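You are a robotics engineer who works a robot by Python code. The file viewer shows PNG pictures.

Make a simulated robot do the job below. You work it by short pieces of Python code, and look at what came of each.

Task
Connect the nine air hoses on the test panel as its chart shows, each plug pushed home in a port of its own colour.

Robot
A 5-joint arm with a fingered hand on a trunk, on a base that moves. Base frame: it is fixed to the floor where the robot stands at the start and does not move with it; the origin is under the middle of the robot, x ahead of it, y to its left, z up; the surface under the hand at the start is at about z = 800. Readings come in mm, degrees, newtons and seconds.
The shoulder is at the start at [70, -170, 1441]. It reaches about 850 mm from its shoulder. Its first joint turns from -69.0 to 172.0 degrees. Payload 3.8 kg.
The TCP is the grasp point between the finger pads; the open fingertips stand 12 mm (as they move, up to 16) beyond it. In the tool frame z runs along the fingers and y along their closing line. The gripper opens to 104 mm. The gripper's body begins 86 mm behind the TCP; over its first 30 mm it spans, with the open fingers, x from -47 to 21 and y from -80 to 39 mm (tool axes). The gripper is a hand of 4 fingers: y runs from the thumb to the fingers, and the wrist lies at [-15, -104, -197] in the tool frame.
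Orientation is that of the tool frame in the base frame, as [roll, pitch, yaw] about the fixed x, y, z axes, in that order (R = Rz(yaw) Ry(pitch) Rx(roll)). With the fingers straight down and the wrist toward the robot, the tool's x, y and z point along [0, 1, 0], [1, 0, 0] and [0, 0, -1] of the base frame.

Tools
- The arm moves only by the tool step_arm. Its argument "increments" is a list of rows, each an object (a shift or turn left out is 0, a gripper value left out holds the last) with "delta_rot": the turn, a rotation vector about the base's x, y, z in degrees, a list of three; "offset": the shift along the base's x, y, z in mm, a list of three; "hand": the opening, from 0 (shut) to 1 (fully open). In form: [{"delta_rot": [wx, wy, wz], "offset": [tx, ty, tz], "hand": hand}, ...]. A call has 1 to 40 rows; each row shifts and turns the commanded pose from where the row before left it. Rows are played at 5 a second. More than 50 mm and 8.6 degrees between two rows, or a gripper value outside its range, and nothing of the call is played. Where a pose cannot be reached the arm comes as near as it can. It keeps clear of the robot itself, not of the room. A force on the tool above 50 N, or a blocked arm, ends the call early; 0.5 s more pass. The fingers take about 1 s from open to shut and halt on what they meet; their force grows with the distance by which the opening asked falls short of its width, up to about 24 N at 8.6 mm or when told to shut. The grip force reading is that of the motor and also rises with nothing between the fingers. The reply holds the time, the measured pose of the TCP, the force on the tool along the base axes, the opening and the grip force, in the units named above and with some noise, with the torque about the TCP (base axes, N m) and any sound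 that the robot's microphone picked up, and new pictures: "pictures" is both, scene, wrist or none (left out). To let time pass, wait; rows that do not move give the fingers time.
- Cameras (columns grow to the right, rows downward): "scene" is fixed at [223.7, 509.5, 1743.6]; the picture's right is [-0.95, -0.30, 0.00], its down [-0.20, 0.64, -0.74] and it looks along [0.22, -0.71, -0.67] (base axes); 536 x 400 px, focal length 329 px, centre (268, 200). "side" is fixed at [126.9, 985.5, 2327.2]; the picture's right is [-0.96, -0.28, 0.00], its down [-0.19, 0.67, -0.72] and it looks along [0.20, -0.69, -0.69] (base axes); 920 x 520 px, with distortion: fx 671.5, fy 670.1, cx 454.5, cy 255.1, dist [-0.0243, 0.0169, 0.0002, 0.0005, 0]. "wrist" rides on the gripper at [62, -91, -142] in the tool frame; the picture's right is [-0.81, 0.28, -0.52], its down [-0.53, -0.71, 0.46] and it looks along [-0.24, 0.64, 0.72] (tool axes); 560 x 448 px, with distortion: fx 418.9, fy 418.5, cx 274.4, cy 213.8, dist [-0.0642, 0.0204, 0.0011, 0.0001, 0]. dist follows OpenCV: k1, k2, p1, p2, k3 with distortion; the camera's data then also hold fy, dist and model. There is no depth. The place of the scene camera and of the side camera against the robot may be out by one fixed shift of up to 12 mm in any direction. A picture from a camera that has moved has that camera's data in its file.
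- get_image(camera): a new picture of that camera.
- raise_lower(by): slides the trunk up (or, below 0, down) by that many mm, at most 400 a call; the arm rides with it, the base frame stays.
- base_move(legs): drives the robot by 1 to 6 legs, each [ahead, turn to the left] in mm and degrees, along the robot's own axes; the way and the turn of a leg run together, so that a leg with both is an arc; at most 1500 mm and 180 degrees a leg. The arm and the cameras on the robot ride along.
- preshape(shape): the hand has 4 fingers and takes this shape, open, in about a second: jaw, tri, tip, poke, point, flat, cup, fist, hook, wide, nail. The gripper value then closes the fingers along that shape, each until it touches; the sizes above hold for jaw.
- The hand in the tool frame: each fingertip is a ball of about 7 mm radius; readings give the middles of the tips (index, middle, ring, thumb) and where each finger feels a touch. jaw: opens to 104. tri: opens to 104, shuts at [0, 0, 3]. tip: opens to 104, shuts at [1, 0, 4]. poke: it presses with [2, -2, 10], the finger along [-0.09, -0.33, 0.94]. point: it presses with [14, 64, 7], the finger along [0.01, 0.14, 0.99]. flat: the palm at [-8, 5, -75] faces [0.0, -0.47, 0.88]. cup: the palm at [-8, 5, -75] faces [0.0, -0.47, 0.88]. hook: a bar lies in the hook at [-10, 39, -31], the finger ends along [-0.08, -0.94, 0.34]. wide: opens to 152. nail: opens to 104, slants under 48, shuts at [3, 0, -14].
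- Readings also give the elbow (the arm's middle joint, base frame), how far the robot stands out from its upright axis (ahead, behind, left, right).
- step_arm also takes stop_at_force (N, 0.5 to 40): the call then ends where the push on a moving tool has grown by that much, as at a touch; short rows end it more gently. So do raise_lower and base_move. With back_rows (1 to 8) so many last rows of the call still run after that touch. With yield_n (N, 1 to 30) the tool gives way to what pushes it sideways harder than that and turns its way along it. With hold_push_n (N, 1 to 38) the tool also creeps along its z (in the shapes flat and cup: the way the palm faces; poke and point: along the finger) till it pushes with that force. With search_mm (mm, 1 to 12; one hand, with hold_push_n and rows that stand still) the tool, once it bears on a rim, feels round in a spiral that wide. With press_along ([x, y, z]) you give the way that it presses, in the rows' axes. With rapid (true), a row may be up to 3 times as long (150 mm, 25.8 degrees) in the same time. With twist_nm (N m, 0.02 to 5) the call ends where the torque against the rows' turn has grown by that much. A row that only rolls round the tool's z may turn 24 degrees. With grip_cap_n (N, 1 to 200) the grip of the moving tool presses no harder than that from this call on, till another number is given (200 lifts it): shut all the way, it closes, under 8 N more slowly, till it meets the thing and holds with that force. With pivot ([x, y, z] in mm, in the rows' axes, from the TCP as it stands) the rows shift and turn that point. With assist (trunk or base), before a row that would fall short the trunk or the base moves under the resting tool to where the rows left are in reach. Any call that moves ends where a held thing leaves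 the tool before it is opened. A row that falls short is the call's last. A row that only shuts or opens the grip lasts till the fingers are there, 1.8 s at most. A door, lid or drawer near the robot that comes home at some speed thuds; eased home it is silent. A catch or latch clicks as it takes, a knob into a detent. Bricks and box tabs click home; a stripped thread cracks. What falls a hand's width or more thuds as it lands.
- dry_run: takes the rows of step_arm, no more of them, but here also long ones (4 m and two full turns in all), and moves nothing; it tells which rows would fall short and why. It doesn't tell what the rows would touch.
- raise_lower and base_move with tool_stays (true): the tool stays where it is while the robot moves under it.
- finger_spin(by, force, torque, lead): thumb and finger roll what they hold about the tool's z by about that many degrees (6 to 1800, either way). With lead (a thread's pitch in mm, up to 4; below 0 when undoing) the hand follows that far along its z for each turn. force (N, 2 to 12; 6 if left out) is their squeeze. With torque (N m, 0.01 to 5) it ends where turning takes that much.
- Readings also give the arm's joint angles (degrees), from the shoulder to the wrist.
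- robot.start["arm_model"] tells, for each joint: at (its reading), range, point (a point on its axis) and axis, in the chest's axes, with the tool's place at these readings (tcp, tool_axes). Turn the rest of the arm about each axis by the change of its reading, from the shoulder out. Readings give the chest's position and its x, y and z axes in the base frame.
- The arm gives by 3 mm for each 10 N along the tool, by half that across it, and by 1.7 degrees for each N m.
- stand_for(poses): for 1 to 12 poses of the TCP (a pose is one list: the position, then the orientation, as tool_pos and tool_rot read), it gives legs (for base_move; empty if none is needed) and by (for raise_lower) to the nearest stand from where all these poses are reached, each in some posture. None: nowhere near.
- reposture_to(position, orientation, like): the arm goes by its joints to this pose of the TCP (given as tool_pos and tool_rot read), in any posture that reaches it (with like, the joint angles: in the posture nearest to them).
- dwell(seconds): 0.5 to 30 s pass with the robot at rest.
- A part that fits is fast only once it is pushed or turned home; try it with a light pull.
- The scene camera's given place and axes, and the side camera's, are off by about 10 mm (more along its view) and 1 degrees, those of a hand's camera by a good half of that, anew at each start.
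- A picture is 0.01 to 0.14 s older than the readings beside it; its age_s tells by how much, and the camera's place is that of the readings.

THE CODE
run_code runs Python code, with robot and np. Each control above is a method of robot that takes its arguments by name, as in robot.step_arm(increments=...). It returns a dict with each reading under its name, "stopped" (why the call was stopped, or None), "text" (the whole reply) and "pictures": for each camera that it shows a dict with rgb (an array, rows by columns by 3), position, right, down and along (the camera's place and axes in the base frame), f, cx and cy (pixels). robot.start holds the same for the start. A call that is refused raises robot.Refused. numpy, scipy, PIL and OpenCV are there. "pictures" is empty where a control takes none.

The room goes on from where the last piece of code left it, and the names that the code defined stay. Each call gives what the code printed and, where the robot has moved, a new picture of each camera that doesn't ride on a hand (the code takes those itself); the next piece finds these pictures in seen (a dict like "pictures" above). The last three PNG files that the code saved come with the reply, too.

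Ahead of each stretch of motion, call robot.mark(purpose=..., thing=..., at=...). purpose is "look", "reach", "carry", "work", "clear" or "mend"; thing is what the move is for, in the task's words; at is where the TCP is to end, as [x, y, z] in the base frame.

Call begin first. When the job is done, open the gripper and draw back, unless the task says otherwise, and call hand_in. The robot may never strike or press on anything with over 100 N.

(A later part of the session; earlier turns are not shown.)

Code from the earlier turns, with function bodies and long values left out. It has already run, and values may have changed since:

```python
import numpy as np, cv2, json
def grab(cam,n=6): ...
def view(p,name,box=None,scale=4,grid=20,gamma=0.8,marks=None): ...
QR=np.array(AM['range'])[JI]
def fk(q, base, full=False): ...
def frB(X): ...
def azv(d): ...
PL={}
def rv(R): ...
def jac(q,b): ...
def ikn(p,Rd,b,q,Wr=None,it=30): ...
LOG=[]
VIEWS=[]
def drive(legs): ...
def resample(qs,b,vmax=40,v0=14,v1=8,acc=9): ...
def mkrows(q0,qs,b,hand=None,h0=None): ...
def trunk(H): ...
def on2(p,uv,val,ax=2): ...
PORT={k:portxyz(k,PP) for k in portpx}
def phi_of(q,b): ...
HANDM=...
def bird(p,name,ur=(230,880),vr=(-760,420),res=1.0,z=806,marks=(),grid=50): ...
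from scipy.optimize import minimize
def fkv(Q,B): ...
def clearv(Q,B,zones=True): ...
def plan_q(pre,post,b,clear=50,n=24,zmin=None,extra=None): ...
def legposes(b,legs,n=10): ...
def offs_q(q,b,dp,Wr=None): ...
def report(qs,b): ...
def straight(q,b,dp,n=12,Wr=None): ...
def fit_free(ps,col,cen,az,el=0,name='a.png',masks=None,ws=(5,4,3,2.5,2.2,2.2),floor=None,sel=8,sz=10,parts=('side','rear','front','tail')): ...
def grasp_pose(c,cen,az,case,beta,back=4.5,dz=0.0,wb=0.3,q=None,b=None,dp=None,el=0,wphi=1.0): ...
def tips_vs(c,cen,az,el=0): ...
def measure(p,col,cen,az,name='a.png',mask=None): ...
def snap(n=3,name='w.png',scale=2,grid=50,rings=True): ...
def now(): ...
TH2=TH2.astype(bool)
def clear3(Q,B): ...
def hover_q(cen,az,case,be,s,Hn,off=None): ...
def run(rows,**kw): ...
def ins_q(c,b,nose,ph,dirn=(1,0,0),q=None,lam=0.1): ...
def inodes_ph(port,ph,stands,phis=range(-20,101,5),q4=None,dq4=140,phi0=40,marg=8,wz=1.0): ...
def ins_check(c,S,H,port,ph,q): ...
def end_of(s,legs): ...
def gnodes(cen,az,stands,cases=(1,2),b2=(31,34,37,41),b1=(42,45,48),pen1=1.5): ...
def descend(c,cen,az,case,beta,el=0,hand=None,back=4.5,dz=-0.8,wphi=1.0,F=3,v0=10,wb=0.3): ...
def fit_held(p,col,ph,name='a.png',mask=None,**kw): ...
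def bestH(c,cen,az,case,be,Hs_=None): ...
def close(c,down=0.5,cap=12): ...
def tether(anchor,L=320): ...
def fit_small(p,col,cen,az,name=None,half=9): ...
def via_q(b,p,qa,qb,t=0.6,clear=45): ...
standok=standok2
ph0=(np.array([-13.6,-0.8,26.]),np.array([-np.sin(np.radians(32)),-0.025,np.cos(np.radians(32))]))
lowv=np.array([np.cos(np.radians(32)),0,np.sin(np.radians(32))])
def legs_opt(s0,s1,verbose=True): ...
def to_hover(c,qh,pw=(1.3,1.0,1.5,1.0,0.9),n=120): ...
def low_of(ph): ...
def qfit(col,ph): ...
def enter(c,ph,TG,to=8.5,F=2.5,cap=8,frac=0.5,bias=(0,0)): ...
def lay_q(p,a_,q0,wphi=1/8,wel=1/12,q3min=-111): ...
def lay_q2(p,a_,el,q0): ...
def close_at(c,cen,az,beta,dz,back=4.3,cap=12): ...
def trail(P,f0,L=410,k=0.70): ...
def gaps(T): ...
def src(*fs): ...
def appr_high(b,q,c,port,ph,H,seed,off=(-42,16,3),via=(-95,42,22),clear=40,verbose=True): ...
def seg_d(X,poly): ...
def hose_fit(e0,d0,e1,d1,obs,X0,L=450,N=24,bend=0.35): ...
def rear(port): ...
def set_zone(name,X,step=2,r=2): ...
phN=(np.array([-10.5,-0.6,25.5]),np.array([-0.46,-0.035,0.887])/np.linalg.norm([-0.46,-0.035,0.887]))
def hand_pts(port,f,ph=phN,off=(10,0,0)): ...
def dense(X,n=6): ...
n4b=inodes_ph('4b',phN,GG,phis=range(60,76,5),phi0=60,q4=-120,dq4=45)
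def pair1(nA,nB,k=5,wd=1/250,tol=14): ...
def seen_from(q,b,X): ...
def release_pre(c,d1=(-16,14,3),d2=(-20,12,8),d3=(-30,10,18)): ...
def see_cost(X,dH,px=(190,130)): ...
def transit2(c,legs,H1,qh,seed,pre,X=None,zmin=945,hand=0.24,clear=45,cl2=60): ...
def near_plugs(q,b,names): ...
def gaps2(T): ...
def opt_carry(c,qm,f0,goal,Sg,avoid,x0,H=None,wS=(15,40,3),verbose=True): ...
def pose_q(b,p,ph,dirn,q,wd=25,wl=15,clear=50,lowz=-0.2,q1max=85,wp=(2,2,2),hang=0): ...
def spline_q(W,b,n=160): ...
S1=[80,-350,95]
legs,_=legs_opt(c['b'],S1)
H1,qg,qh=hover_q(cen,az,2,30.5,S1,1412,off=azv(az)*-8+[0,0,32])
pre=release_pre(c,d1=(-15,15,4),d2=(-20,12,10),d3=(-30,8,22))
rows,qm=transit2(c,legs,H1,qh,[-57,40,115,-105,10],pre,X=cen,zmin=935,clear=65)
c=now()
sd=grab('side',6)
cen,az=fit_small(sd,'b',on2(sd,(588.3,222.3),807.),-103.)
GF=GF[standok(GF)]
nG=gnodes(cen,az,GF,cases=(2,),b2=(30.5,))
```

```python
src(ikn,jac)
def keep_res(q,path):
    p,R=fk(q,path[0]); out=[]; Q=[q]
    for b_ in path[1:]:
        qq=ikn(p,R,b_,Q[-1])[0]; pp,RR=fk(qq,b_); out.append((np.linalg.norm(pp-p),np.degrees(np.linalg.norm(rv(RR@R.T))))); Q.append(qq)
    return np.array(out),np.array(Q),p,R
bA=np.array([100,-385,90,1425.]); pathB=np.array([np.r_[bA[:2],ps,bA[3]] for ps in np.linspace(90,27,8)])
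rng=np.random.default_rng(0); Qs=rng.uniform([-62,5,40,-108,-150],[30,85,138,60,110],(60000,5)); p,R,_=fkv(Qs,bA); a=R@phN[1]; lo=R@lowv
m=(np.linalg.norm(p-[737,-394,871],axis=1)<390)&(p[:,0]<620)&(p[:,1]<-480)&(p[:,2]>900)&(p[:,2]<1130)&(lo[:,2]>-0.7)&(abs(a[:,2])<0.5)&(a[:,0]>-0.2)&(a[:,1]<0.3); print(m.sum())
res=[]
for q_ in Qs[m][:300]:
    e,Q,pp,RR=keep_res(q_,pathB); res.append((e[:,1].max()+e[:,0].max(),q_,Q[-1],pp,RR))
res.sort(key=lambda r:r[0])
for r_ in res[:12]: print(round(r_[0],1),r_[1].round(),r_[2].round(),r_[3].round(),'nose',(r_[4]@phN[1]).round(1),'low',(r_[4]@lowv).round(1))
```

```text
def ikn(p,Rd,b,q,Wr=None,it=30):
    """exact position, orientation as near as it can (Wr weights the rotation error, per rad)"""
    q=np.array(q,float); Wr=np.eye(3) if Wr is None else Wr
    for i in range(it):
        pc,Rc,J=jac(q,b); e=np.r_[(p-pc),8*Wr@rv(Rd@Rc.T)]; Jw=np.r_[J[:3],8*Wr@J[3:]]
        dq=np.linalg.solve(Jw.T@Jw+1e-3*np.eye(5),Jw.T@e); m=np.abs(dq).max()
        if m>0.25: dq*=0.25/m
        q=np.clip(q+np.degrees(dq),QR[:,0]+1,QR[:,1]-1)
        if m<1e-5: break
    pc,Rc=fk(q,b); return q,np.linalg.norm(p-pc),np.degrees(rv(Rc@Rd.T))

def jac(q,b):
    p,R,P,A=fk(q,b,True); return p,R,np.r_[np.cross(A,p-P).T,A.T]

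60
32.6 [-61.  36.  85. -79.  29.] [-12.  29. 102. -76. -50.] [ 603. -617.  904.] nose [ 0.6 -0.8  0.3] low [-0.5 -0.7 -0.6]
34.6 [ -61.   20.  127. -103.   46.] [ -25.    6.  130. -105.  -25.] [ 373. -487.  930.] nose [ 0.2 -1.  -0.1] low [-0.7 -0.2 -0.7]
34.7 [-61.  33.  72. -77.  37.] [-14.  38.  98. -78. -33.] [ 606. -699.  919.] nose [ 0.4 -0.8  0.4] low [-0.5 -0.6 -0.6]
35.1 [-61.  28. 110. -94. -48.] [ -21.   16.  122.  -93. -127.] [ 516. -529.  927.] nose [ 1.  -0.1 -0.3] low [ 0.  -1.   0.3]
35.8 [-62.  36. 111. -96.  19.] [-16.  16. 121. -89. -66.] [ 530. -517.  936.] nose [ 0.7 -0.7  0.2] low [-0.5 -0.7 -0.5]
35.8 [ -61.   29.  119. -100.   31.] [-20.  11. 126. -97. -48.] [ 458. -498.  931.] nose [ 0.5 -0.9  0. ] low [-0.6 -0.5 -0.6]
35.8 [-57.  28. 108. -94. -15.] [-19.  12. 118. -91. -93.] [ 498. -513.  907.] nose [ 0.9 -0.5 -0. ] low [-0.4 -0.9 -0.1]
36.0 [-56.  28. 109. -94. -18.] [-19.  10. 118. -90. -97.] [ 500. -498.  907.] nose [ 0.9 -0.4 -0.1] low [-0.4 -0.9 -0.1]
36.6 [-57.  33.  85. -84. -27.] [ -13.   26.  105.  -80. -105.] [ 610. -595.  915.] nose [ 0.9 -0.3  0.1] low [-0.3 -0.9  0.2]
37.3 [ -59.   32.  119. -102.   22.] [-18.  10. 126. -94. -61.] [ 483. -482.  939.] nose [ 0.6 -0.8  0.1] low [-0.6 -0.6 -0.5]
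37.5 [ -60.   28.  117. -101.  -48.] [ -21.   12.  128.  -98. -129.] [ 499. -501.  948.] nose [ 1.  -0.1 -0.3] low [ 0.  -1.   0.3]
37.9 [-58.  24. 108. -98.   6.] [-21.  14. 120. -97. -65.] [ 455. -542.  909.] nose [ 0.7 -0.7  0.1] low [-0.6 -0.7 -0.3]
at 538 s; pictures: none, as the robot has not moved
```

```python
az=-107.; GF=np.array([[u,v,p] for u in range(0,241,20) for v in range(-550,-199,25) for p in np.arange(60,106,5)],float); GF=GF[standok(GF)]
nG=gnodes(cen,az,GF,cases=(2,),b2=(30.5,33))
GI=np.array([[u,v,p] for u in range(0,241,20) for v in range(-450,-149,25) for p in np.arange(10,56,5)],float); GI=GI[standok(GI)]
n4b=inodes_ph('4b',phN,GI,phis=range(55,81,5),phi0=62,q4=-105,dq4=50)
def pair2(nA,nB,k=8,tol=14,rh=500):
    A=nA['S']; B=nB['S']; d=B[None,:,:2]-A[:,None,:2]; dp=B[None,:,2]-A[:,None,2]; m=np.radians(A[:,None,2]+dp/2)
    al=d[...,0]*np.cos(m)+d[...,1]*np.sin(m); la=-d[...,0]*np.sin(m)+d[...,1]*np.cos(m); sw=abs(al+rh*np.radians(dp))
    t=nA['cs'][:,None]+nB['cs'][None]+np.hypot(al,6*dp)/400+sw/200+abs(nA['H'][:,None]-nB['H'][None])/200+np.where(abs(la)<tol,abs(la)/40,1e3)
    o=np.dstack(np.unravel_index(np.argsort(t,axis=None)[:k],t.shape))[0]
    for i,j in o: print(t[i,j].round(2),A[i],nA['H'][i],nA['Q'][i].round(),nA['x'][i],nA['cs'][i].round(1),'leg',al[i,j].round(),dp[i,j],'swing',sw[i,j].round(),'|',B[j],nB['H'][j],nB['Q'][j].round(),nB['x'][j],nB['cs'][j].round(1),nB['nv'][j].round(2))
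    return o
o=pair2(nG,n4b,k=12)
```

```text
6.07 [  80. -425.   90.] 1428.0 [-47.  23.  69. -85.  93.] 30.5 0.9 leg 54.0 -50.0 swing 383.0 | [ 100. -375.   40.] 1452.0 [-35.  61.  92. -44. -65.] 75 2.3 [-0.07 -0.01 -0.04 -0.15 -0.97  0.19]
6.1 [  80. -450.   90.] 1428.0 [-46.  24.  71. -88.  92.] 30.5 0.9 leg 85.0 -55.0 swing 395.0 | [ 120. -375.   35.] 1452.0 [-29.  55.  95. -48. -76.] 75 2.2 [ 0.07 -0.01  0.05  0.3   0.95 -0.03]
6.1 [  80. -425.   90.] 1428.0 [-47.  23.  69. -85.  93.] 30.5 0.9 leg 85.0 -55.0 swing 395.0 | [ 120. -350.   35.] 1452.0 [-33.  58.  93. -43. -71.] 75 2.3 [-0.08 -0.   -0.03 -0.22 -0.97  0.12]
6.11 [  60. -300.   85.] 1396.0 [-57.  27.  64. -70.  94.] 30.5 0.8 leg 0.0 -40.0 swing 349.0 | [  60. -300.   45.] 1468.0 [-40.  64.  70. -24. -56.] 75 2.6 [-0.11 -0.02  0.02  0.01 -0.94  0.34]
6.13 [  60. -475.   90.] 1444.0 [-40.  25.  64. -87.  89.] 30.5 1.2 leg 108.0 -50.0 swing 329.0 | [ 100. -375.   40.] 1452.0 [-35.  61.  92. -44. -65.] 75 2.3 [-0.07 -0.01 -0.04 -0.15 -0.97  0.19]
6.13 [  60. -450.   90.] 1444.0 [-41.  24.  62. -83.  90.] 30.5 1.1 leg 85.0 -50.0 swing 351.0 | [ 100. -375.   40.] 1452.0 [-35.  61.  92. -44. -65.] 75 2.3 [-0.07 -0.01 -0.04 -0.15 -0.97  0.19]
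6.13 [ 100. -375.   90.] 1396.0 [-57.  22.  77. -83.  97.] 30.5 0.6 leg 0.0 -50.0 swing 436.0 | [ 100. -375.   40.] 1452.0 [-35.  61.  92. -44. -65.] 75 2.3 [-0.07 -0.01 -0.04 -0.15 -0.97  0.19]
6.14 [  60. -300.   90.] 1412.0 [-54.  23.  54. -64.  95.] 30.5 0.6 leg 0.0 -45.0 swing 393.0 | [  60. -300.   45.] 1468.0 [-40.  64.  70. -24. -56.] 75 2.6 [-0.11 -0.02  0.02  0.01 -0.94  0.34]
6.14 [  60. -450.   85.] 1412.0 [-45.  28.  75. -91.  88.] 30.5 1.3 leg 85.0 -45.0 swing 308.0 | [ 100. -375.   40.] 1452.0 [-35.  61.  92. -44. -65.] 75 2.3 [-0.07 -0.01 -0.04 -0.15 -0.97  0.19]
6.15 [  60. -500.   90.] 1444.0 [-37.  25.  65. -90.  88.] 30.5 1.2 leg 139.0 -55.0 swing 341.0 | [ 120. -375.   35.] 1452.0 [-29.  55.  95. -48. -76.] 75 2.2 [ 0.07 -0.01  0.05  0.3   0.95 -0.03]
6.16 [  60. -275.   90.] 1404.0 [-55.  22.  52. -60.  96.] 30.5 0.5 leg 0.0 -45.0 swing 393.0 | [  60. -275.   45.] 1476.0 [-39.  62.  64. -19. -58.] 75 2.7 [-0.11 -0.01  0.03 -0.02 -0.95  0.3 ]
6.16 [  60. -425.   90.] 1444.0 [-43.  24.  60. -80.  91.] 30.5 1.0 leg 54.0 -45.0 swing 339.0 | [  80. -375.   45.] 1444.0 [-41.  65.  89. -46. -58.] 80 2.7 [-0.07 -0.02 -0.04 -0.1  -0.94  0.32]
at 538 s; pictures: none, as the robot has not moved
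```

```python
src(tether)
for S_ in([80,-425,90],[60,-450,90],[90,-400,90]):
    l_,c_=legs_opt(c['b'],S_); H_,qg,qh=hover_q(cen,az,2,30.5,S_,1428,off=azv(az)*-8+[0,0,32]); Bs=legposes(np.r_[c['b'][:3],H_],l_); e_=clearv(np.tile(c['q'],(len(Bs),1)),Bs); print(H_,qg.round(),qh.round(),e_[0].round().astype(int),e_[2][-1].round(),seen_from(c['q'],Bs[-1],cen))
```

```text
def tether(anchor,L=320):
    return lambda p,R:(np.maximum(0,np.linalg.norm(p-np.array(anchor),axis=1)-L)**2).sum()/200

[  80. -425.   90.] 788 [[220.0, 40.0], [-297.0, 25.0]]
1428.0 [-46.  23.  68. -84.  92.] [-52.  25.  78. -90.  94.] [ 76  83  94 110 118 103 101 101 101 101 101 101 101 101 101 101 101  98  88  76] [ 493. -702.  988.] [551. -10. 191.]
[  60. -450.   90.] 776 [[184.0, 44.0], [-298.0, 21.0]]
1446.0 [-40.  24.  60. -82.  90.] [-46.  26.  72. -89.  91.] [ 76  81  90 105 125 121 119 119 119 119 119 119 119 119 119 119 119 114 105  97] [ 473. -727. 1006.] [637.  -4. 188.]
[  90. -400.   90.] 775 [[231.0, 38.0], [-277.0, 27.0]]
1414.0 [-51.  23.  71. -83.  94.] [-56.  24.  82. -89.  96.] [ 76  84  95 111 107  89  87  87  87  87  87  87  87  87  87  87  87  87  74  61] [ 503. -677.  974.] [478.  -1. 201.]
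at 538 s; pictures: none, as the robot has not moved
```

```python
S1=[80,-425,90]; legs,_=legs_opt(c['b'],S1); robot.mark(purpose='reach',thing='free end of the valve B blue hose',at=list(frB(cen)))
trunk(1428); drive(legs); w=snap(name=None); c=now(); view(w,'w.png',None,1.5,grid=50)
qg,info=grasp_pose(c,cen,az,2,30.5,dz=1.5,q=[-46,23,68,-84,92],wb=0.3); qh=offs_q(qg,c['b'],azv(az)*-8+[0,0,32]); print(info,qh.round(),bestH(c,cen,az,2,30.5))
path=to_hover(c,qh,pw=(1.3,1.3,1.5,1.0,0.9)); e_=clearv(path,c['b'])
for i in range(0,120,10): print(path[i].round(),e_[2][i].round(),e_[0][i].round(),seen_from(path[i],c['b'],cen))
```

```text
[  80. -425.   90.] 788 [[220.0, 40.0], [-297.0, 25.0]]
t 539.3 stopped: None | p [ -85.5 -781.   987.6] q [ -59.2   25.2   87.3 -107.3  -21.3] b [ -10.7 -289.1   25.  1426.1] | F [ 0.3 -0.3 -0.5] w 25.4 g 0.2 | fk err [ 0.3 -0.1  0.5] [-0.  0.  0.]
t 547.7 stopped: None | p [ 487.9 -701.4  986.5] q [ -59.2   25.2   87.3 -107.4  -21.3] b [  76.1 -422.    89.7 1426.5] | F [0.2 0.1 0.4] w 25.4 g 0.0 | fk err [-0.5 -1.3 -1.4] [0.1 0.  0.1]
{'e': 0.0, 'beta': 30.2, 'phi': 0.1, 'yaw': -0.2} [-52.  25.  78. -90.  94.] (np.float64(0.3999999999999997), np.float64(1426.5), {'e': 0.0, 'beta': 30.3, 'phi': 0.1, 'yaw': -0.2}, array([-46.,  23.,  67., -84.,  92.]))
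[ -59.   25.   87. -107.  -21.] [ 488. -700.  988.] 81.0 [548.   1. 195.]
[ -59.   25.   87. -106.   -9.] [ 483. -701.  978.] 76.0 [485. -32. 191.]
[ -58.   25.   87. -105.    2.] [ 479. -701.  967.] 72.0 [423. -45. 188.]
[ -58.   25.   86. -103.   12.] [ 476. -700.  955.] 68.0 [363. -42. 185.]
[ -57.   25.   86. -102.   22.] [ 473. -698.  943.] 65.0 [308. -26. 182.]
[ -57.   25.   85. -100.   31.] [ 472. -695.  930.] 63.0 [259.   2. 181.]
[-56.  25.  84. -99.  41.] [ 472. -691.  917.] 61.0 [219.  39. 180.]
[-56.  25.  83. -97.  50.] [ 473. -686.  903.] 60.0 [189.  83. 180.]
[-55.  25.  82. -96.  59.] [ 475. -681.  890.] 60.0 [171. 130. 181.]
[-54.  25.  81. -94.  68.] [ 477. -675.  877.] 59.0 [164. 178. 183.]
[-53.  25.  80. -93.  77.] [ 481. -669.  865.] 47.0 [168. 223. 185.]
[-53.  25.  79. -92.  86.] [ 485. -662.  853.] 34.0 [181. 264. 188.]
at 548 s; pictures: scene, side, w.png
```

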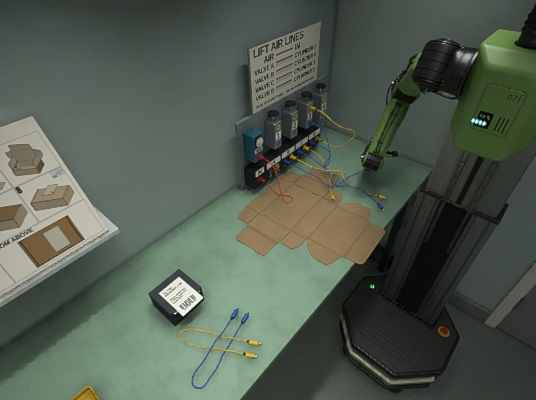

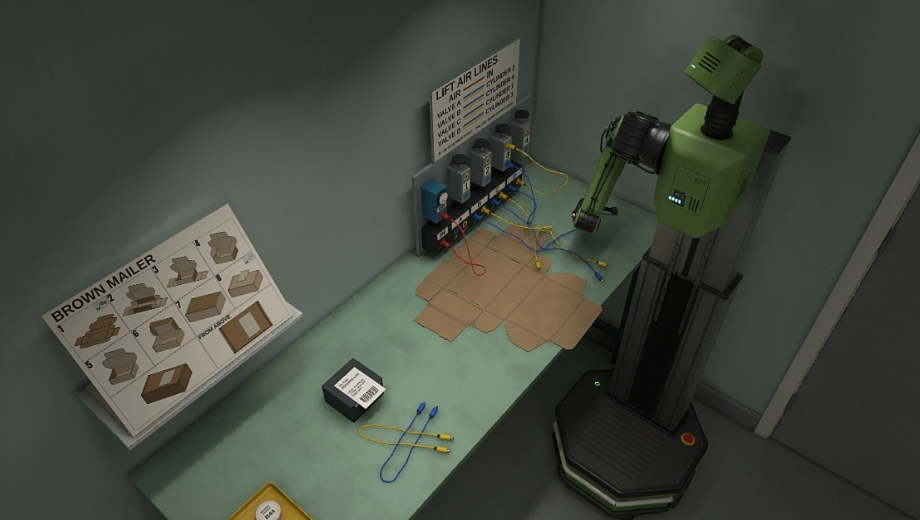

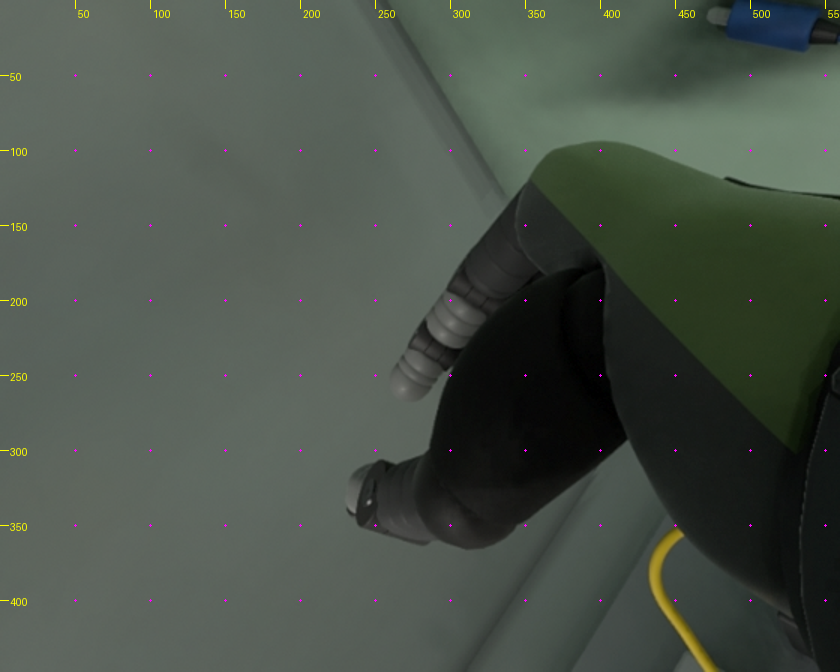

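```python
w0=w; cen,az=measure(w,'b',on2(w,(513,17),807.),az,mask=HANDM); print(cen,az)
qg,info=grasp_pose(c,cen,az,2,30.5,dz=1.5,q=qg,wb=0.3); qh=offs_q(qg,c['b'],azv(az)*-8+[0,0,32]); print(info,qh.round())
assert abs(info['yaw'])<5 and np.linalg.norm(cen-PL['B2f'][0])<10
qs=resample(to_hover(c,qh,pw=(1.3,1.3,1.5,1.0,0.9)),c['b'],vmax=44); report(qs,c['b']); assert clearv(qs,c['b'])[0].min()>10
r=run(mkrows(c['q'],qs,c['b'],0.215)); w=snap(name=None); c=now()
cc,aa,ee=fit_free([w0,w],'b',cen,az,masks=[HANDM,HANDM],ws=(4,3,2.5,2.2,2.2),floor=800.,sel=2); view(w,'w.png',None,1.5,grid=50)
```

```text
bench fit [ 483.7 -669.  -109.2   -0.1] n 68 rms 0.38 {'front': 0.06, 'tside': -0.22, 'tbase': -0.4, 'side': 0.02, 'rear': -0.26}
[ 483.747 -669.05   807.   ] -109.23847405588816
{'e': 0.0, 'beta': 28.3, 'phi': 0.7, 'yaw': -1.7} [-50.  25.  76. -92.  92.]
rows 20 env [80 79 76 74 71 69 67 65 64 62 62 61 61 57 50 42 34 29 25 23] self 147.0
  path [[487, -700, 987], [483, -701, 980], [478, -700, 966], [474, -697, 949], [472, -693, 930], [472, -687, 910], [474, -679, 890], [479, -670, 870], [485, -660, 853], [489, -655, 845]] [ 489. -654.  843.]
t 552.8 stopped: None | p [ 488.7 -655.   844.1] q [-50.2  25.1  76.5 -92.1  92.7] b [  76.2 -423.1   89.7 1426.4] | F [-1.1  0.2 -0.6] w 22.4 g 0.1 | fk err [-0.7  1.3  0.4] [-0.   0.   0.1]
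    {"joints allow a turn about the tool's z of": [10.0, 0.0]}
free fit [ 484.2 -669.1  807.3 -110.2    1.2   -0.2] n [72, 102] rms 0.67
at 553 s; pictures: scene, side, a.png, w.png
```

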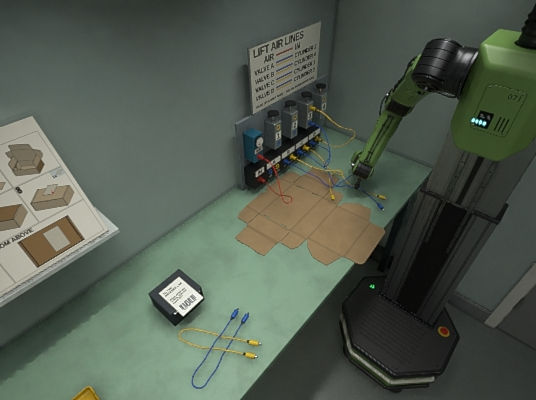

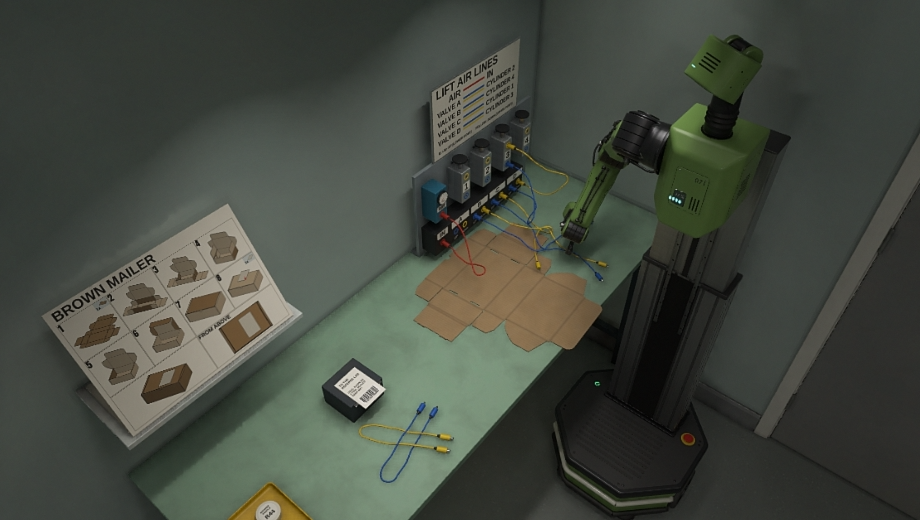

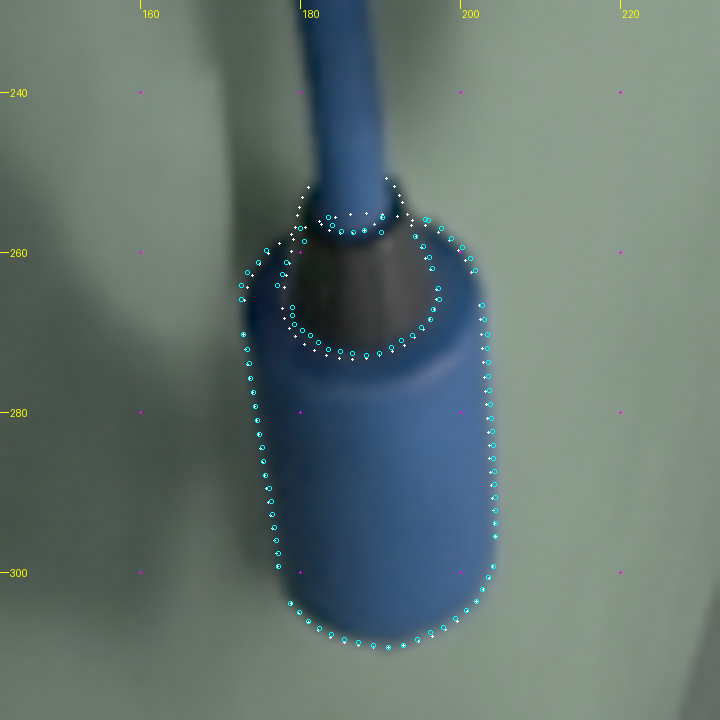

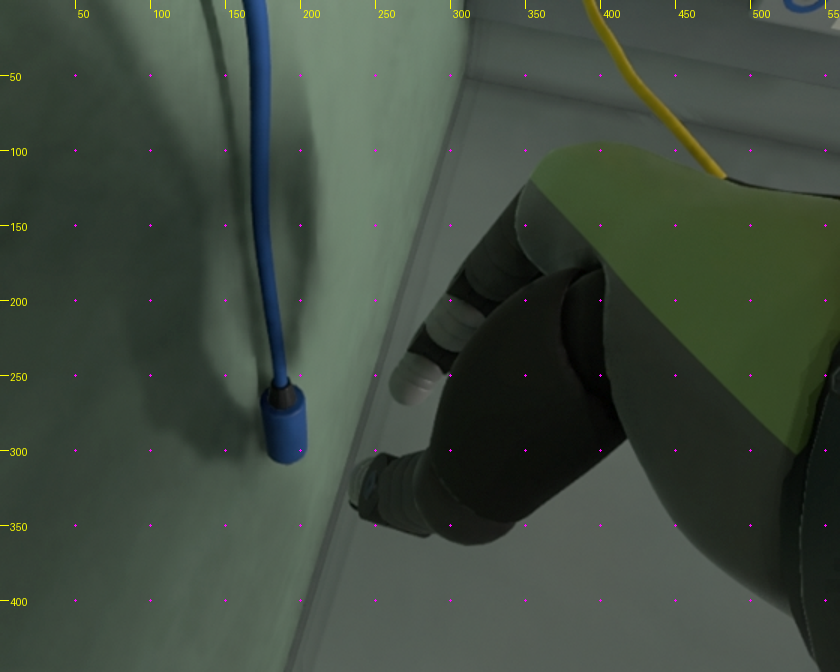

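```python
cen=np.array([cc[0],cc[1],807.]); az=-109.8; b=c['b']; print(bestH(c,cen,az,2,30.5))
for be_,wb_ in((30.3,0.3),(30.3,1.0),(32,0.5),(33,0.5)):
    qg,info=grasp_pose(c,cen,az,2,be_,back=4.2,dz=-1.5,wb=wb_); print(be_,wb_,info,[float(x[0].round()) for x in clear3(qg,b)])
def plan_swing(c,qg,legs,H1,port,anchor,seed,qseed,ph=phN,L=385,off=(-60,-10,35),verbose=True):
    b0=c['b']; Bs=legposes(b0,legs); b1=np.r_[Bs[-1,:3],H1]; q0,e=ins_q(c,b1,PORT[port],ph,q=qseed); q1,e=ins_q(c,b1,PORT[port]+off,ph,q=q0,lam=0.3); p0=fk(qg,b0)[0]; p1=fk(q1,b1)[0]; Ball=np.r_[Bs,[b1]]; anchor=np.array(anchor,float)
    def parts(q):
        env,slf,p,R=clearv(np.tile(q,(len(Ball),1)),Ball); a=R@ph[1]; rear=p-45*a; d=np.linalg.norm(rear-anchor,axis=1); return env,slf,p,R,d
    def cost(q):
        env,slf,p,R,d=parts(q); Lp=np.linalg.norm(p[0]-p0)+np.linalg.norm(np.diff(p,axis=0),axis=1).sum()+np.linalg.norm(p[-1]-p1)
        return Lp/300+(np.linalg.norm(q-qg)+np.linalg.norm(q-q1))/60+(np.maximum(45-env,0)**2).sum()/50+max(40-slf[0],0)**2/20+(np.maximum(d-L,0)**2).max()/50+max(-0.35-(R[0]@lowv)[2],0)**2*30+max(abs((R[0]@ph[1])[2])-0.3,0)**2*30+max(930-p[0,2],0)**2/50
    lo=QR[:,0]+4; hi=QR[:,1]-6; hi[1]=80; lo[3]=-108
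    f=minimize(cost,np.clip(seed,lo,hi),method='L-BFGS-B',bounds=list(zip(lo,hi)),options=dict(maxiter=100,eps=1e-3)); env,slf,p,R,d=parts(f.x)
    if verbose: print(round(f.fun,2),'qm',f.x.round(),'hand',p[0].round(),p[len(p)//2].round(),p[-1].round(),'nose',(R[0]@ph[1]).round(1),(R[-1]@ph[1]).round(1),'low z',(R[0]@lowv)[2].round(2),'tether',d[0].round(),d[-1].round(),'clear',env.min().round(),'| ins',q0.round(),phi_of(q0,b1),'S',b1.round())
    return f.x,q0,q1
for lg,H_ in(([(85,-55)],1452),([(60,-60)],1440),([(60,-65)],1430),([(120,-60)],1440),([(100,-65)],1430)):
    plan_swing(c,qg,lg,H_,'4b',rear('Bb'),[-45,55,125,-95,-50],[-15,40,95,-50,-100])
```

```text
(np.float64(0.8999999999999997), np.float64(1462.4), {'e': 0.0, 'beta': 30.7, 'phi': -0.1, 'yaw': 0.1}, array([-38.,  22.,  52., -77.,  91.]))
30.3 0.3 {'e': 0.0, 'beta': 27.7, 'phi': 0.8, 'yaw': -1.9} [4.0, 30.0, 116.0, 134.0]
30.3 1.0 {'e': 0.0, 'beta': 30.1, 'phi': 1.0, 'yaw': -2.2} [9.0, 33.0, 122.0, 135.0]
32 0.5 {'e': 0.0, 'beta': 31.3, 'phi': 1.0, 'yaw': -2.3} [9.0, 34.0, 126.0, 136.0]
33 0.5 {'e': 0.0, 'beta': 32.4, 'phi': 1.1, 'yaw': -2.4} [10.0, 35.0, 129.0, 137.0]
6.43 qm [-54.  51. 120. -68. -44.] hand [ 552. -286.  931.] [ 568. -502.  931.] [ 499. -662.  957.] nose [ 0.8  0.5 -0.3] [ 0.9 -0.4 -0.3] low z -0.38 tether 248.0 385.0 clear 45.0 | ins [-31.  56.  92. -44. -74.] 75.8 S [ 114. -351.   35. 1452.]
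7.05 qm [-39.  40. 119. -81. -55.] hand [ 531. -236.  931.] [ 569. -485.  931.] [ 495. -674.  945.] nose [ 0.9  0.4 -0.2] [ 0.8 -0.6 -0.2] low z -0.37 tether 291.0 385.0 clear 45.0 | ins [-17.  47.  93. -52. -95.] 78.7 S [ 105. -374.   30. 1440.]
7.45 qm [-32.  35. 118. -84. -65.] hand [ 511. -201.  930.] [ 569. -469.  930.] [ 492. -676.  934.] nose [ 0.8  0.5 -0.3] [ 0.8 -0.6 -0.3] low z -0.37 tether 323.0 385.0 clear 45.0 | ins [ -10.   41.   94.  -55. -106.] 78.7 S [ 107. -375.   25. 1430.]
6.51 qm [-58.  56. 124. -65. -45.] hand [ 546. -275.  945.] [ 570. -494.  945.] [ 498. -657.  958.] nose [ 0.8  0.6 -0.3] [ 0.9 -0.4 -0.3] low z -0.38 tether 257.0 385.0 clear 45.0 | ins [-29.  56.  95. -45. -81.] 78.0 S [ 134. -324.   30. 1440.]
7.1 qm [-40.  40. 120. -79. -58.] hand [ 525. -235.  930.] [ 567. -483.  930.] [ 488. -670.  934.] nose [ 0.8  0.5 -0.3] [ 0.8 -0.6 -0.3] low z -0.37 tether 294.0 385.0 clear 45.0 | ins [ -16.   46.   96.  -52. -100.] 80.2 S [ 128. -343.   25. 1430.]
at 553 s; pictures: none, as the robot has not moved
```

```python
def plan_swing(c,qg,legs,H1,port,anchor,seed,qseed,ph=phN,L=385,off=(-60,-10,35),verbose=True,zmin=1050,clear=40):
    b0=c['b']; Bs=legposes(b0,legs); b1=np.r_[Bs[-1,:3],H1]; q0,e=ins_q(c,b1,PORT[port],ph,q=qseed); q1,e=ins_q(c,b1,PORT[port]+off,ph,q=q0,lam=0.3); p0=fk(qg,b0)[0]; p1=fk(q1,b1)[0]; Ball=np.r_[Bs,[b1]]; anchor=np.array(anchor,float)
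    def parts(q):
        env,slf,p,R=clearv(np.tile(q,(len(Ball),1)),Ball); a=R@ph[1]; rear=p-45*a; d=np.linalg.norm(rear-anchor,axis=1); return env,slf,p,R,d
    def cost(q):
        env,slf,p,R,d=parts(q); Lp=np.linalg.norm(p[0]-p0)+np.linalg.norm(np.diff(p,axis=0),axis=1).sum()+np.linalg.norm(p[-1]-p1)
        return Lp/300+(np.linalg.norm(q-qg)+np.linalg.norm(q-q1))/60+(np.maximum(clear-env,0)**2).sum()/50+max(40-slf[0],0)**2/20+(np.maximum(d-L,0)**2).max()/50+max(-0.35-(R[0]@lowv)[2],0)**2*30+max(abs((R[0]@ph[1])[2])-0.25,0)**2*30+max(zmin-p[0,2],0)**2/50
    lo=QR[:,0]+4; hi=QR[:,1]-6; hi[1]=80; lo[3]=-104
    f=minimize(cost,np.clip(seed,lo,hi),method='L-BFGS-B',bounds=list(zip(lo,hi)),options=dict(maxiter=100,eps=1e-3)); env,slf,p,R,d=parts(f.x)
    if verbose: print(round(f.fun,2),'qm',f.x.round(),'hand',p[0].round(),p[len(p)//2].round(),p[-1].round(),'nose',(R[0]@ph[1]).round(1),(R[-1]@ph[1]).round(1),'low z',(R[0]@lowv)[2].round(2),'tether',d[0].round(),d[-1].round(),'clear',env.min().round(),'| ins',q0.round(),phi_of(q0,b1),'S',b1.round())
    return f.x,q0,q1
for lg,H_ in(([(60,-50)],1452),([(60,-55)],1452),([(85,-55)],1452),([(60,-55)],1426.4),([(30,-55)],1426.4),([(60,-60)],1426.4),([(60,-60)],1470),([(100,-60)],1470)):
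    _,q0_,_=plan_swing(c,qg,lg,H_,'4b',rear('Bb'),[-45,60,130,-95,-50],[-15,40,95,-50,-100]); ins_check(c,end_of(b,lg),H_,'4b',phN,q0_)
```

```text
6.74 qm [-59.  71. 136. -93. -18.] hand [ 570. -261. 1050.] [ 597. -478. 1050.] [ 543. -645. 1075.] nose [0.9 0.4 0. ] [ 0.9 -0.5  0. ] low z -0.36 tether 297.0 385.0 clear 40.0 | ins [-37.  61.  91. -43. -63.] 73.8 S [ 101. -371.   40. 1452.]
1452 [-41.  62.  97. -49. -62.] [-37.  61.  92. -42. -62.] [-30.  57.  88. -46. -73.] e 0.01 0.02 phi 76.4 78.5 dir [-0.7 -2.7] [-0.  -0.1] [0.  0.2] clear [23.0, -20.0, 95.0, 285.0]
7.17 qm [-50.  65. 137. -90. -34.] hand [ 553. -215. 1050.] [ 601. -454. 1050.] [ 547. -643. 1076.] nose [ 0.9  0.5 -0. ] [ 0.9 -0.4 -0. ] low z -0.37 tether 326.0 385.0 clear 40.0 | ins [-25.  52.  91. -48. -82.] 77.1 S [ 103. -372.   35. 1452.]
1452 [-34.  58.  97. -44. -69.] [-25.  52.  91. -48. -82.] [-20.  50.  88. -48. -88.] e 0.0 0.0 phi 71.3 79.4 dir [-0.  -0.3] [-0.  0.] [-0.  0.] clear [23.0, -21.0, 92.0, 261.0]
6.97 qm [-56.  70. 136. -91. -24.] hand [ 562. -240. 1050.] [ 601. -468. 1050.] [ 543. -644. 1075.] nose [ 0.9  0.5 -0. ] [ 0.9 -0.5 -0. ] low z -0.36 tether 310.0 385.0 clear 40.0 | ins [-31.  56.  92. -44. -74.] 75.8 S [ 114. -351.   35. 1452.]
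1452 [-42.  64.  98. -39. -57.] [-31.  56.  92. -44. -75.] [-25.  53.  88. -46. -82.] e 0.0 0.01 phi 67.8 79.2 dir [-0.2 -1.7] [0. 0.] [-0.   0.1] clear [23.0, -20.0, 94.0, 273.0]
6.92 qm [-50.  64. 136. -94. -30.] hand [ 559. -235. 1050.] [ 597. -475. 1050.] [ 534. -659. 1050.] nose [ 0.9  0.4 -0. ] [ 0.9 -0.5 -0. ] low z -0.37 tether 316.0 385.0 clear 40.0 | ins [-26.  55.  96. -54. -81.] 80.8 S [ 103. -372.   35. 1426.]
1426.4 [-36.  61. 102. -51. -68.] [-26.  55.  96. -54. -82.] [-21.  53.  92. -54. -87.] e 0.0 0.0 phi 75.9 82.9 dir [-0.  -0.3] [-0.  0.] [-0.  0.] clear [23.0, -23.0, 86.0, 271.0]
7.27 qm [ -37.   53.  134. -102.  -42.] hand [ 550. -212. 1050.] [ 596. -466. 1050.] [ 535. -665. 1050.] nose [ 0.9  0.3 -0. ] [ 0.8 -0.6 -0. ] low z -0.36 tether 335.0 385.0 clear 40.0 | ins [-20.  51.  95. -56. -88.] 80.4 S [  90. -398.   35. 1426.]
1426.4 [-28.  54. 101. -56. -79.] [-20.  51.  95. -56. -88.] [-16.  49.  91. -56. -93.] e 0.0 0.0 phi 77.5 81.9 dir [ 0.  -0.1] [-0.  0.] [-0.  0.] clear [23.0, -23.0, 86.0, 256.0]
7.44 qm [-39.  54. 136. -96. -48.] hand [ 540. -192. 1050.] [ 600. -453. 1050.] [ 537. -660. 1050.] nose [ 0.9  0.5 -0.1] [ 0.9 -0.5 -0.1] low z -0.36 tether 347.0 385.0 clear 40.0 | ins [-17.  48.  96. -55. -94.] 80.2 S [ 105. -374.   30. 1426.]
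1426.4 [-25.  51. 101. -55. -86.] [-17.  48.  95. -55. -95.] [-13.  46.  92. -55. -99.] e 0.0 0.0 phi 77.6 81.5 dir [ 0.  -0.1] [-0.  0.] [-0.  0.] clear [23.0, -22.0, 86.0, 245.0]
7.93 qm [-39.  54. 138. -88. -60.] hand [ 515. -158. 1050.] [ 598. -412. 1050.] [ 554. -622. 1093.] nose [ 0.7  0.7 -0.1] [ 1.  -0.3 -0.1] low z -0.37 tether 373.0 385.0 clear 40.0 | ins [-15.  44.  87. -46. -95.] 75.6 S [ 105. -374.   30. 1470.]
1470 [-22.  46.  93. -45. -88.] [-15.  44.  87. -46. -95.] [-11.  42.  84. -46. -99.] e 0.0 0.0 phi 72.4 77.0 dir [ 0.  -0.1] [-0.  0.] [-0.  0.] clear [23.0, -18.0, 95.0, 229.0]
7.52 qm [-50.  65. 138. -87. -40.] hand [ 537. -196. 1050.] [ 602. -435. 1050.] [ 551. -626. 1093.] nose [ 0.8  0.6 -0.1] [ 0.9 -0.4 -0.1] low z -0.37 tether 342.0 385.0 clear 40.0 | ins [-22.  48.  89. -42. -88.] 75.7 S [ 124. -341.   30. 1470.]
1470 [-31.  53.  94. -39. -77.] [-22.  48.  89. -42. -88.] [-18.  47.  85. -43. -94.] e 0.0 0.0 phi 70.3 77.9 dir [ 0.  -0.2] [-0.  0.] [-0.  0.] clear [23.0, -19.0, 95.0, 247.0]
at 553 s; pictures: none, as the robot has not moved
```

```python
trunk(1461); w=snap(name=None); c=now()
cc,aa,ee=fit_free([w0,VIEWS[-2],w],'b',cen,az,masks=[HANDM]*3,ws=(4,3,2.5,2.2,2.2),floor=800.,sel=2); cen=np.array([cc[0],cc[1],807.]); az=(aa-109.5)/2
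c,w=descend(c,cen,az,2,30.3,hand=0.205,back=4.2,dz=-1.5,F=3.5); tips_vs(c,cen,az)
dn=0.7 if LOG[-1]['ft_force'][2]<2.5 else 0.4
c,w=close(c,down=dn,cap=12)
ph=fit_held(w,'b',ph0,mask=TH2,name='a.png'); ph=fit_held(w,'b',ph,mask=TH2,name='a.png'); print(low_of(ph))
b=c['b']; legs=[(45,-55)]; qm,q0_,q1_=plan_swing(c,c['q'],legs,b[3],'4b',rear('Bb'),[-45,60,130,-95,-50],[-15,40,95,-50,-100]); ins_check(c,end_of(b,legs),b[3],'4b',phN,q0_)
pre=straight(c['q'],b,(0,1,14),n=5)
path=np.r_[pre,plan_q([pre[-1],pre[-1]+[-4,3,12,-1,-5]],[qm],b,clear=50)]; qs=resample(path,b,vmax=45,v0=7,v1=14,acc=8); report(qs,b); p,R,_=fkv(qs,b)
for i in range(0,len(qs),3): print(qs[i].round(),p[i].round(),'nose',(R[i]@phN[1]).round(1),'low',(R[i]@lowv).round(1),np.linalg.norm(p[i]-45*R[i]@phN[1]-rear('Bb')).round())
rows=mkrows(c['q'],qs,b)
```

```text
t 553.9 stopped: None | p [ 489.3 -655.3  878.3] q [-50.4  25.2  76.9 -92.3  92.8] b [  76.5 -423.2   89.7 1458.3] | F [ 1.1 -0.2 -0.4] w 22.4 g 0.0 | fk err [-0.7  0.5  1.6] [-0.   0.1 -0. ]
free fit [ 484.2 -669.   807.1 -110.4    1.    -0.2] n [72, 102, 103] rms 0.65
{'e': 0.0, 'beta': 30.3, 'phi': 0.0, 'yaw': -0.0} [8.0, 32.0, 125.0, 129.0]
t 557.3 stopped: None | p [ 486.9 -663.6  809.1] q [-38.   21.7  52.3 -77.3  90.7] b [  76.2 -423.2   89.7 1458.3] | F [-0.5  0.4  0.3] w 21.8 g 0.1 | fk err [0.6 1.  1. ] [0.1 0.1 0.2]
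    {'touch': [[4.1, 18.7, 10.7], None, None, [3.5, -20.6, 11.3]], "joints allow a turn about the tool's z of": [0.0, 0.0]}
tips against plug: along -3.1 side 0.2 up -0.6
t 558.8 stopped: None | p [ 487.3 -663.5  809.6] q [-37.9  21.8  52.3 -77.4  90.7] b [  76.  -423.1   89.7 1458.3] | F [ 1.3 -1.3  3.4] w 8.1 g 11.5 | fk err [-0.  -0.2  1.4] [-0.  -0.  -0.1]
    {'mean force': [0.38, -0.45, 2.36], 'touch': [[1.1, 7.8, 5.1], None, None, [0.0, -6.6, 3.4]], "joints allow a turn about the tool's z of": [0.0, 0.0]}
   tips [0.8, 11.3, 3.3] [0.0, -12.9, 3.6]
held n 63 rms 0.54 dr -0.1 | ahead 4.5 low -0.7 y 0.4 beta -29.9 yaw -1.5 nose [-13.2  -0.3  26.5]
held n 63 rms 0.54 dr -0.1 | ahead 4.5 low -0.7 y 0.4 beta -29.9 yaw -1.5 nose [-13.2  -0.3  26.5]
-0.5614269353454442
7.2 qm [-43.  54. 131. -90. -43.] hand [ 553. -218. 1050.] [ 597. -465. 1050.] [ 537. -658. 1050.] nose [ 0.9  0.4 -0.1] [ 0.9 -0.5 -0.1] low z -0.37 tether 328.0 385.0 clear 40.0 | ins [-21.  49.  90. -48. -85.] 76.4 S [  96. -385.   35. 1458.]
1458.3 [-30.  53.  96. -46. -75.] [-21.  49.  90. -48. -85.] [-17.  48.  86. -48. -90.] e 0.0 0.0 phi 71.8 78.3 dir [ 0.  -0.2] [-0.  0.] [-0.  0.] clear [24.0, -20.0, 93.0, 251.0]
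rows 26 env [ -9  -2   5  11  20  30  40  47  50  53  64  71  71  77  89 102 101 107  99  97 102  98  98 101 103 105] self 129.0
  path [[487, -663, 811], [497, -640, 831], [510, -592, 859], [521, -538, 889], [531, -476, 919], [541, -403, 949], [548, -324, 981], [552, -255, 1020], [553, -222, 1046]] [ 553. -218. 1050.]
[-39.  22.  54. -78.  91.] [ 487. -663.  811.] nose [-0.4 -0.9 -0. ] low [-0. -0. -1.] 330.0
[-43.  24.  65. -83.  85.] [ 497. -640.  831.] nose [-0.3 -1.  -0. ] low [-0.1 -0.  -1. ] 307.0
[-46.  28.  78. -88.  65.] [ 510. -592.  859.] nose [-0.  -1.   0.1] low [-0.3 -0.2 -0.9] 273.0
[-47.  31.  90. -92.  44.] [ 521. -538.  889.] nose [ 0.3 -0.9  0.1] low [-0.5 -0.3 -0.8] 250.0
[-47.  35. 101. -94.  24.] [ 531. -476.  919.] nose [ 0.6 -0.8  0.1] low [-0.5 -0.6 -0.7] 240.0
[-47.  40. 111. -94.   5.] [ 541. -403.  949.] nose [ 0.8 -0.5  0. ] low [-0.4 -0.7 -0.6] 246.0
[-45.  45. 120. -92. -12.] [ 548. -324.  981.] nose [ 1.  -0.2 -0.1] low [-0.1 -0.8 -0.5] 270.0
[-44.  50. 127. -90. -29.] [ 552. -255. 1020.] nose [ 1.   0.2 -0.1] low [ 0.2 -0.9 -0.5] 304.0
[-43.  54. 130. -90. -41.] [ 553. -222. 1046.] nose [ 0.9  0.4 -0.1] low [ 0.4 -0.8 -0.4] 325.0
at 559 s; pictures: scene, side, a.png
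```

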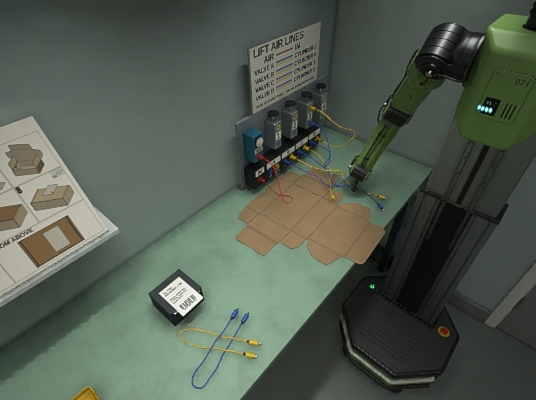

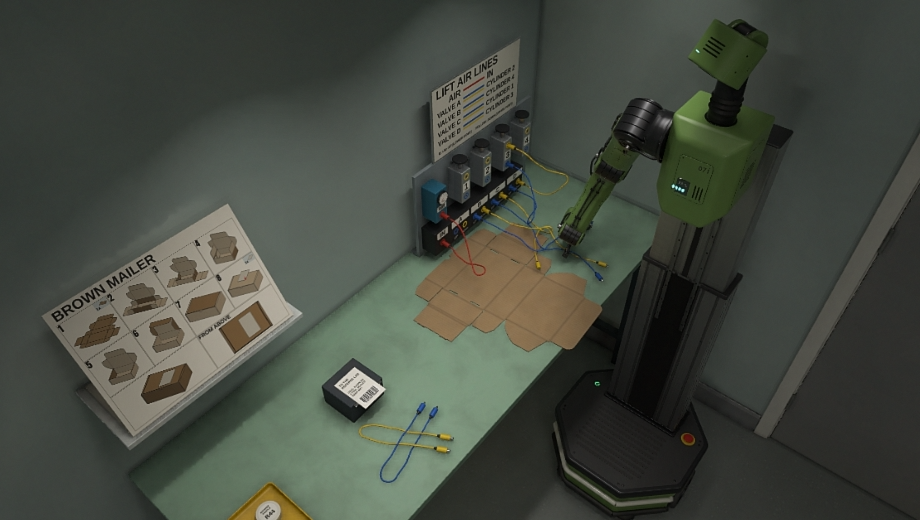

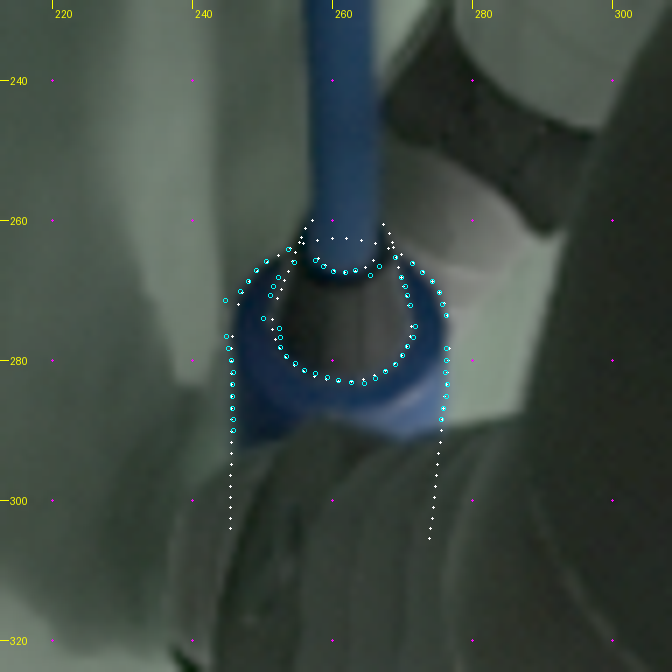

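```python
qV=via_q(b,np.array([500,-590,1010.]),pre[-1],qm,t=0.5); print(qV.round(),fk(qV,b)[0].round())
path=np.r_[pre,plan_q([pre[-1],pre[-1]+[-4,3,12,-1,-5],qV],[qm],b,clear=45)]; qs=resample(path,b,vmax=45,v0=7,v1=14,acc=8); report(qs,b); p,R,_=fkv(qs,b); d_=np.linalg.norm(p-45*R@phN[1]-rear('Bb'),axis=1); print(d_.round(),qs.min(0).round())
assert clearv(qs,b)[0][5:].min()>18 and d_.max()<390
robot.mark(purpose='carry',thing='blue hose plug to cylinder 4 lower port',at=list(frB(PORT['4b']+[-60,0,10])))
r=run(mkrows(c['q'],qs,b),grip_cap_n=12); assert r['stopped'] is None
w1,ph=qfit('b',ph); print(low_of(ph))
if low_of(ph)<0.8:
    drive(legs); w,ph=qfit('b',ph); print(low_of(ph))
c=now(); sd=grab('side',1); view(w,'w.png',None,1.5,grid=50); view(sd,'sd.png',(470,110,650,300),5,grid=10)
```

```text
[ -60.   34.  108. -110.   21.] [ 501. -591. 1008.]
rows 26 env [ -9  -2   6  14  25  37  48  51  54  57  68  69  71  82  94  90  94  98  94  96 102  99  98 100 103 105] self 129.0
  path [[487, -663, 811], [496, -643, 834], [509, -596, 867], [521, -533, 894], [534, -457, 917], [546, -382, 945], [553, -322, 980], [554, -270, 1018], [553, -227, 1045]] [ 553. -218. 1050.]
[330. 328. 319. 308. 297. 286. 276. 266. 257. 248. 242. 237. 235. 235. 238. 243. 250. 258. 266. 276. 286. 296. 306. 315. 323. 328.] [-48.  22.  54. -93. -43.]
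t 564.6 stopped: None | p [ 553.2 -215.6 1050.6] q [-43.1  54.2 130.7 -90.1 -43.3] b [  76.3 -423.3   89.7 1458.3] | F [-0.1 -0.3 -0.5] w 5.9 g 5.3 | fk err [0.5 2.1 1. ] [-0.  -0.1  0. ]
    {'touch': [[1.0, 6.2, 5.0], None, None, [1.2, -7.1, 2.4]], "joints allow a turn about the tool's z of": [0.0, 0.0]}
held n 65 rms 0.51 dr -0.1 | ahead 3.0 low 0.0 y -0.5 beta -31.1 yaw -2.3 nose [-12.3  -1.5  25.3]
0.16001279823443176
t 567.6 stopped: None | p [ 538.3 -655.1 1051.3] q [-43.   54.1 130.7 -90.2 -43.4] b [  96.9 -382.8   34.8 1459.8] | F [ 0.8  0.2 -0.4] w 4.3 g 5.6 | fk err [-0.7 -0.7  0.2] [-0.   0.1 -0.1]
    {'touch': [[0.9, 5.9, 5.2], None, None, [0.5, -8.4, 4.1]]}
held n 63 rms 0.6 dr -0.2 | ahead 3.8 low 0.0 y -0.5 beta -24.9 yaw -2.1 nose [-10.3  -1.5  27.3]
0.14323555640466362
at 568 s; pictures: scene, side, w.png, sd.png
```

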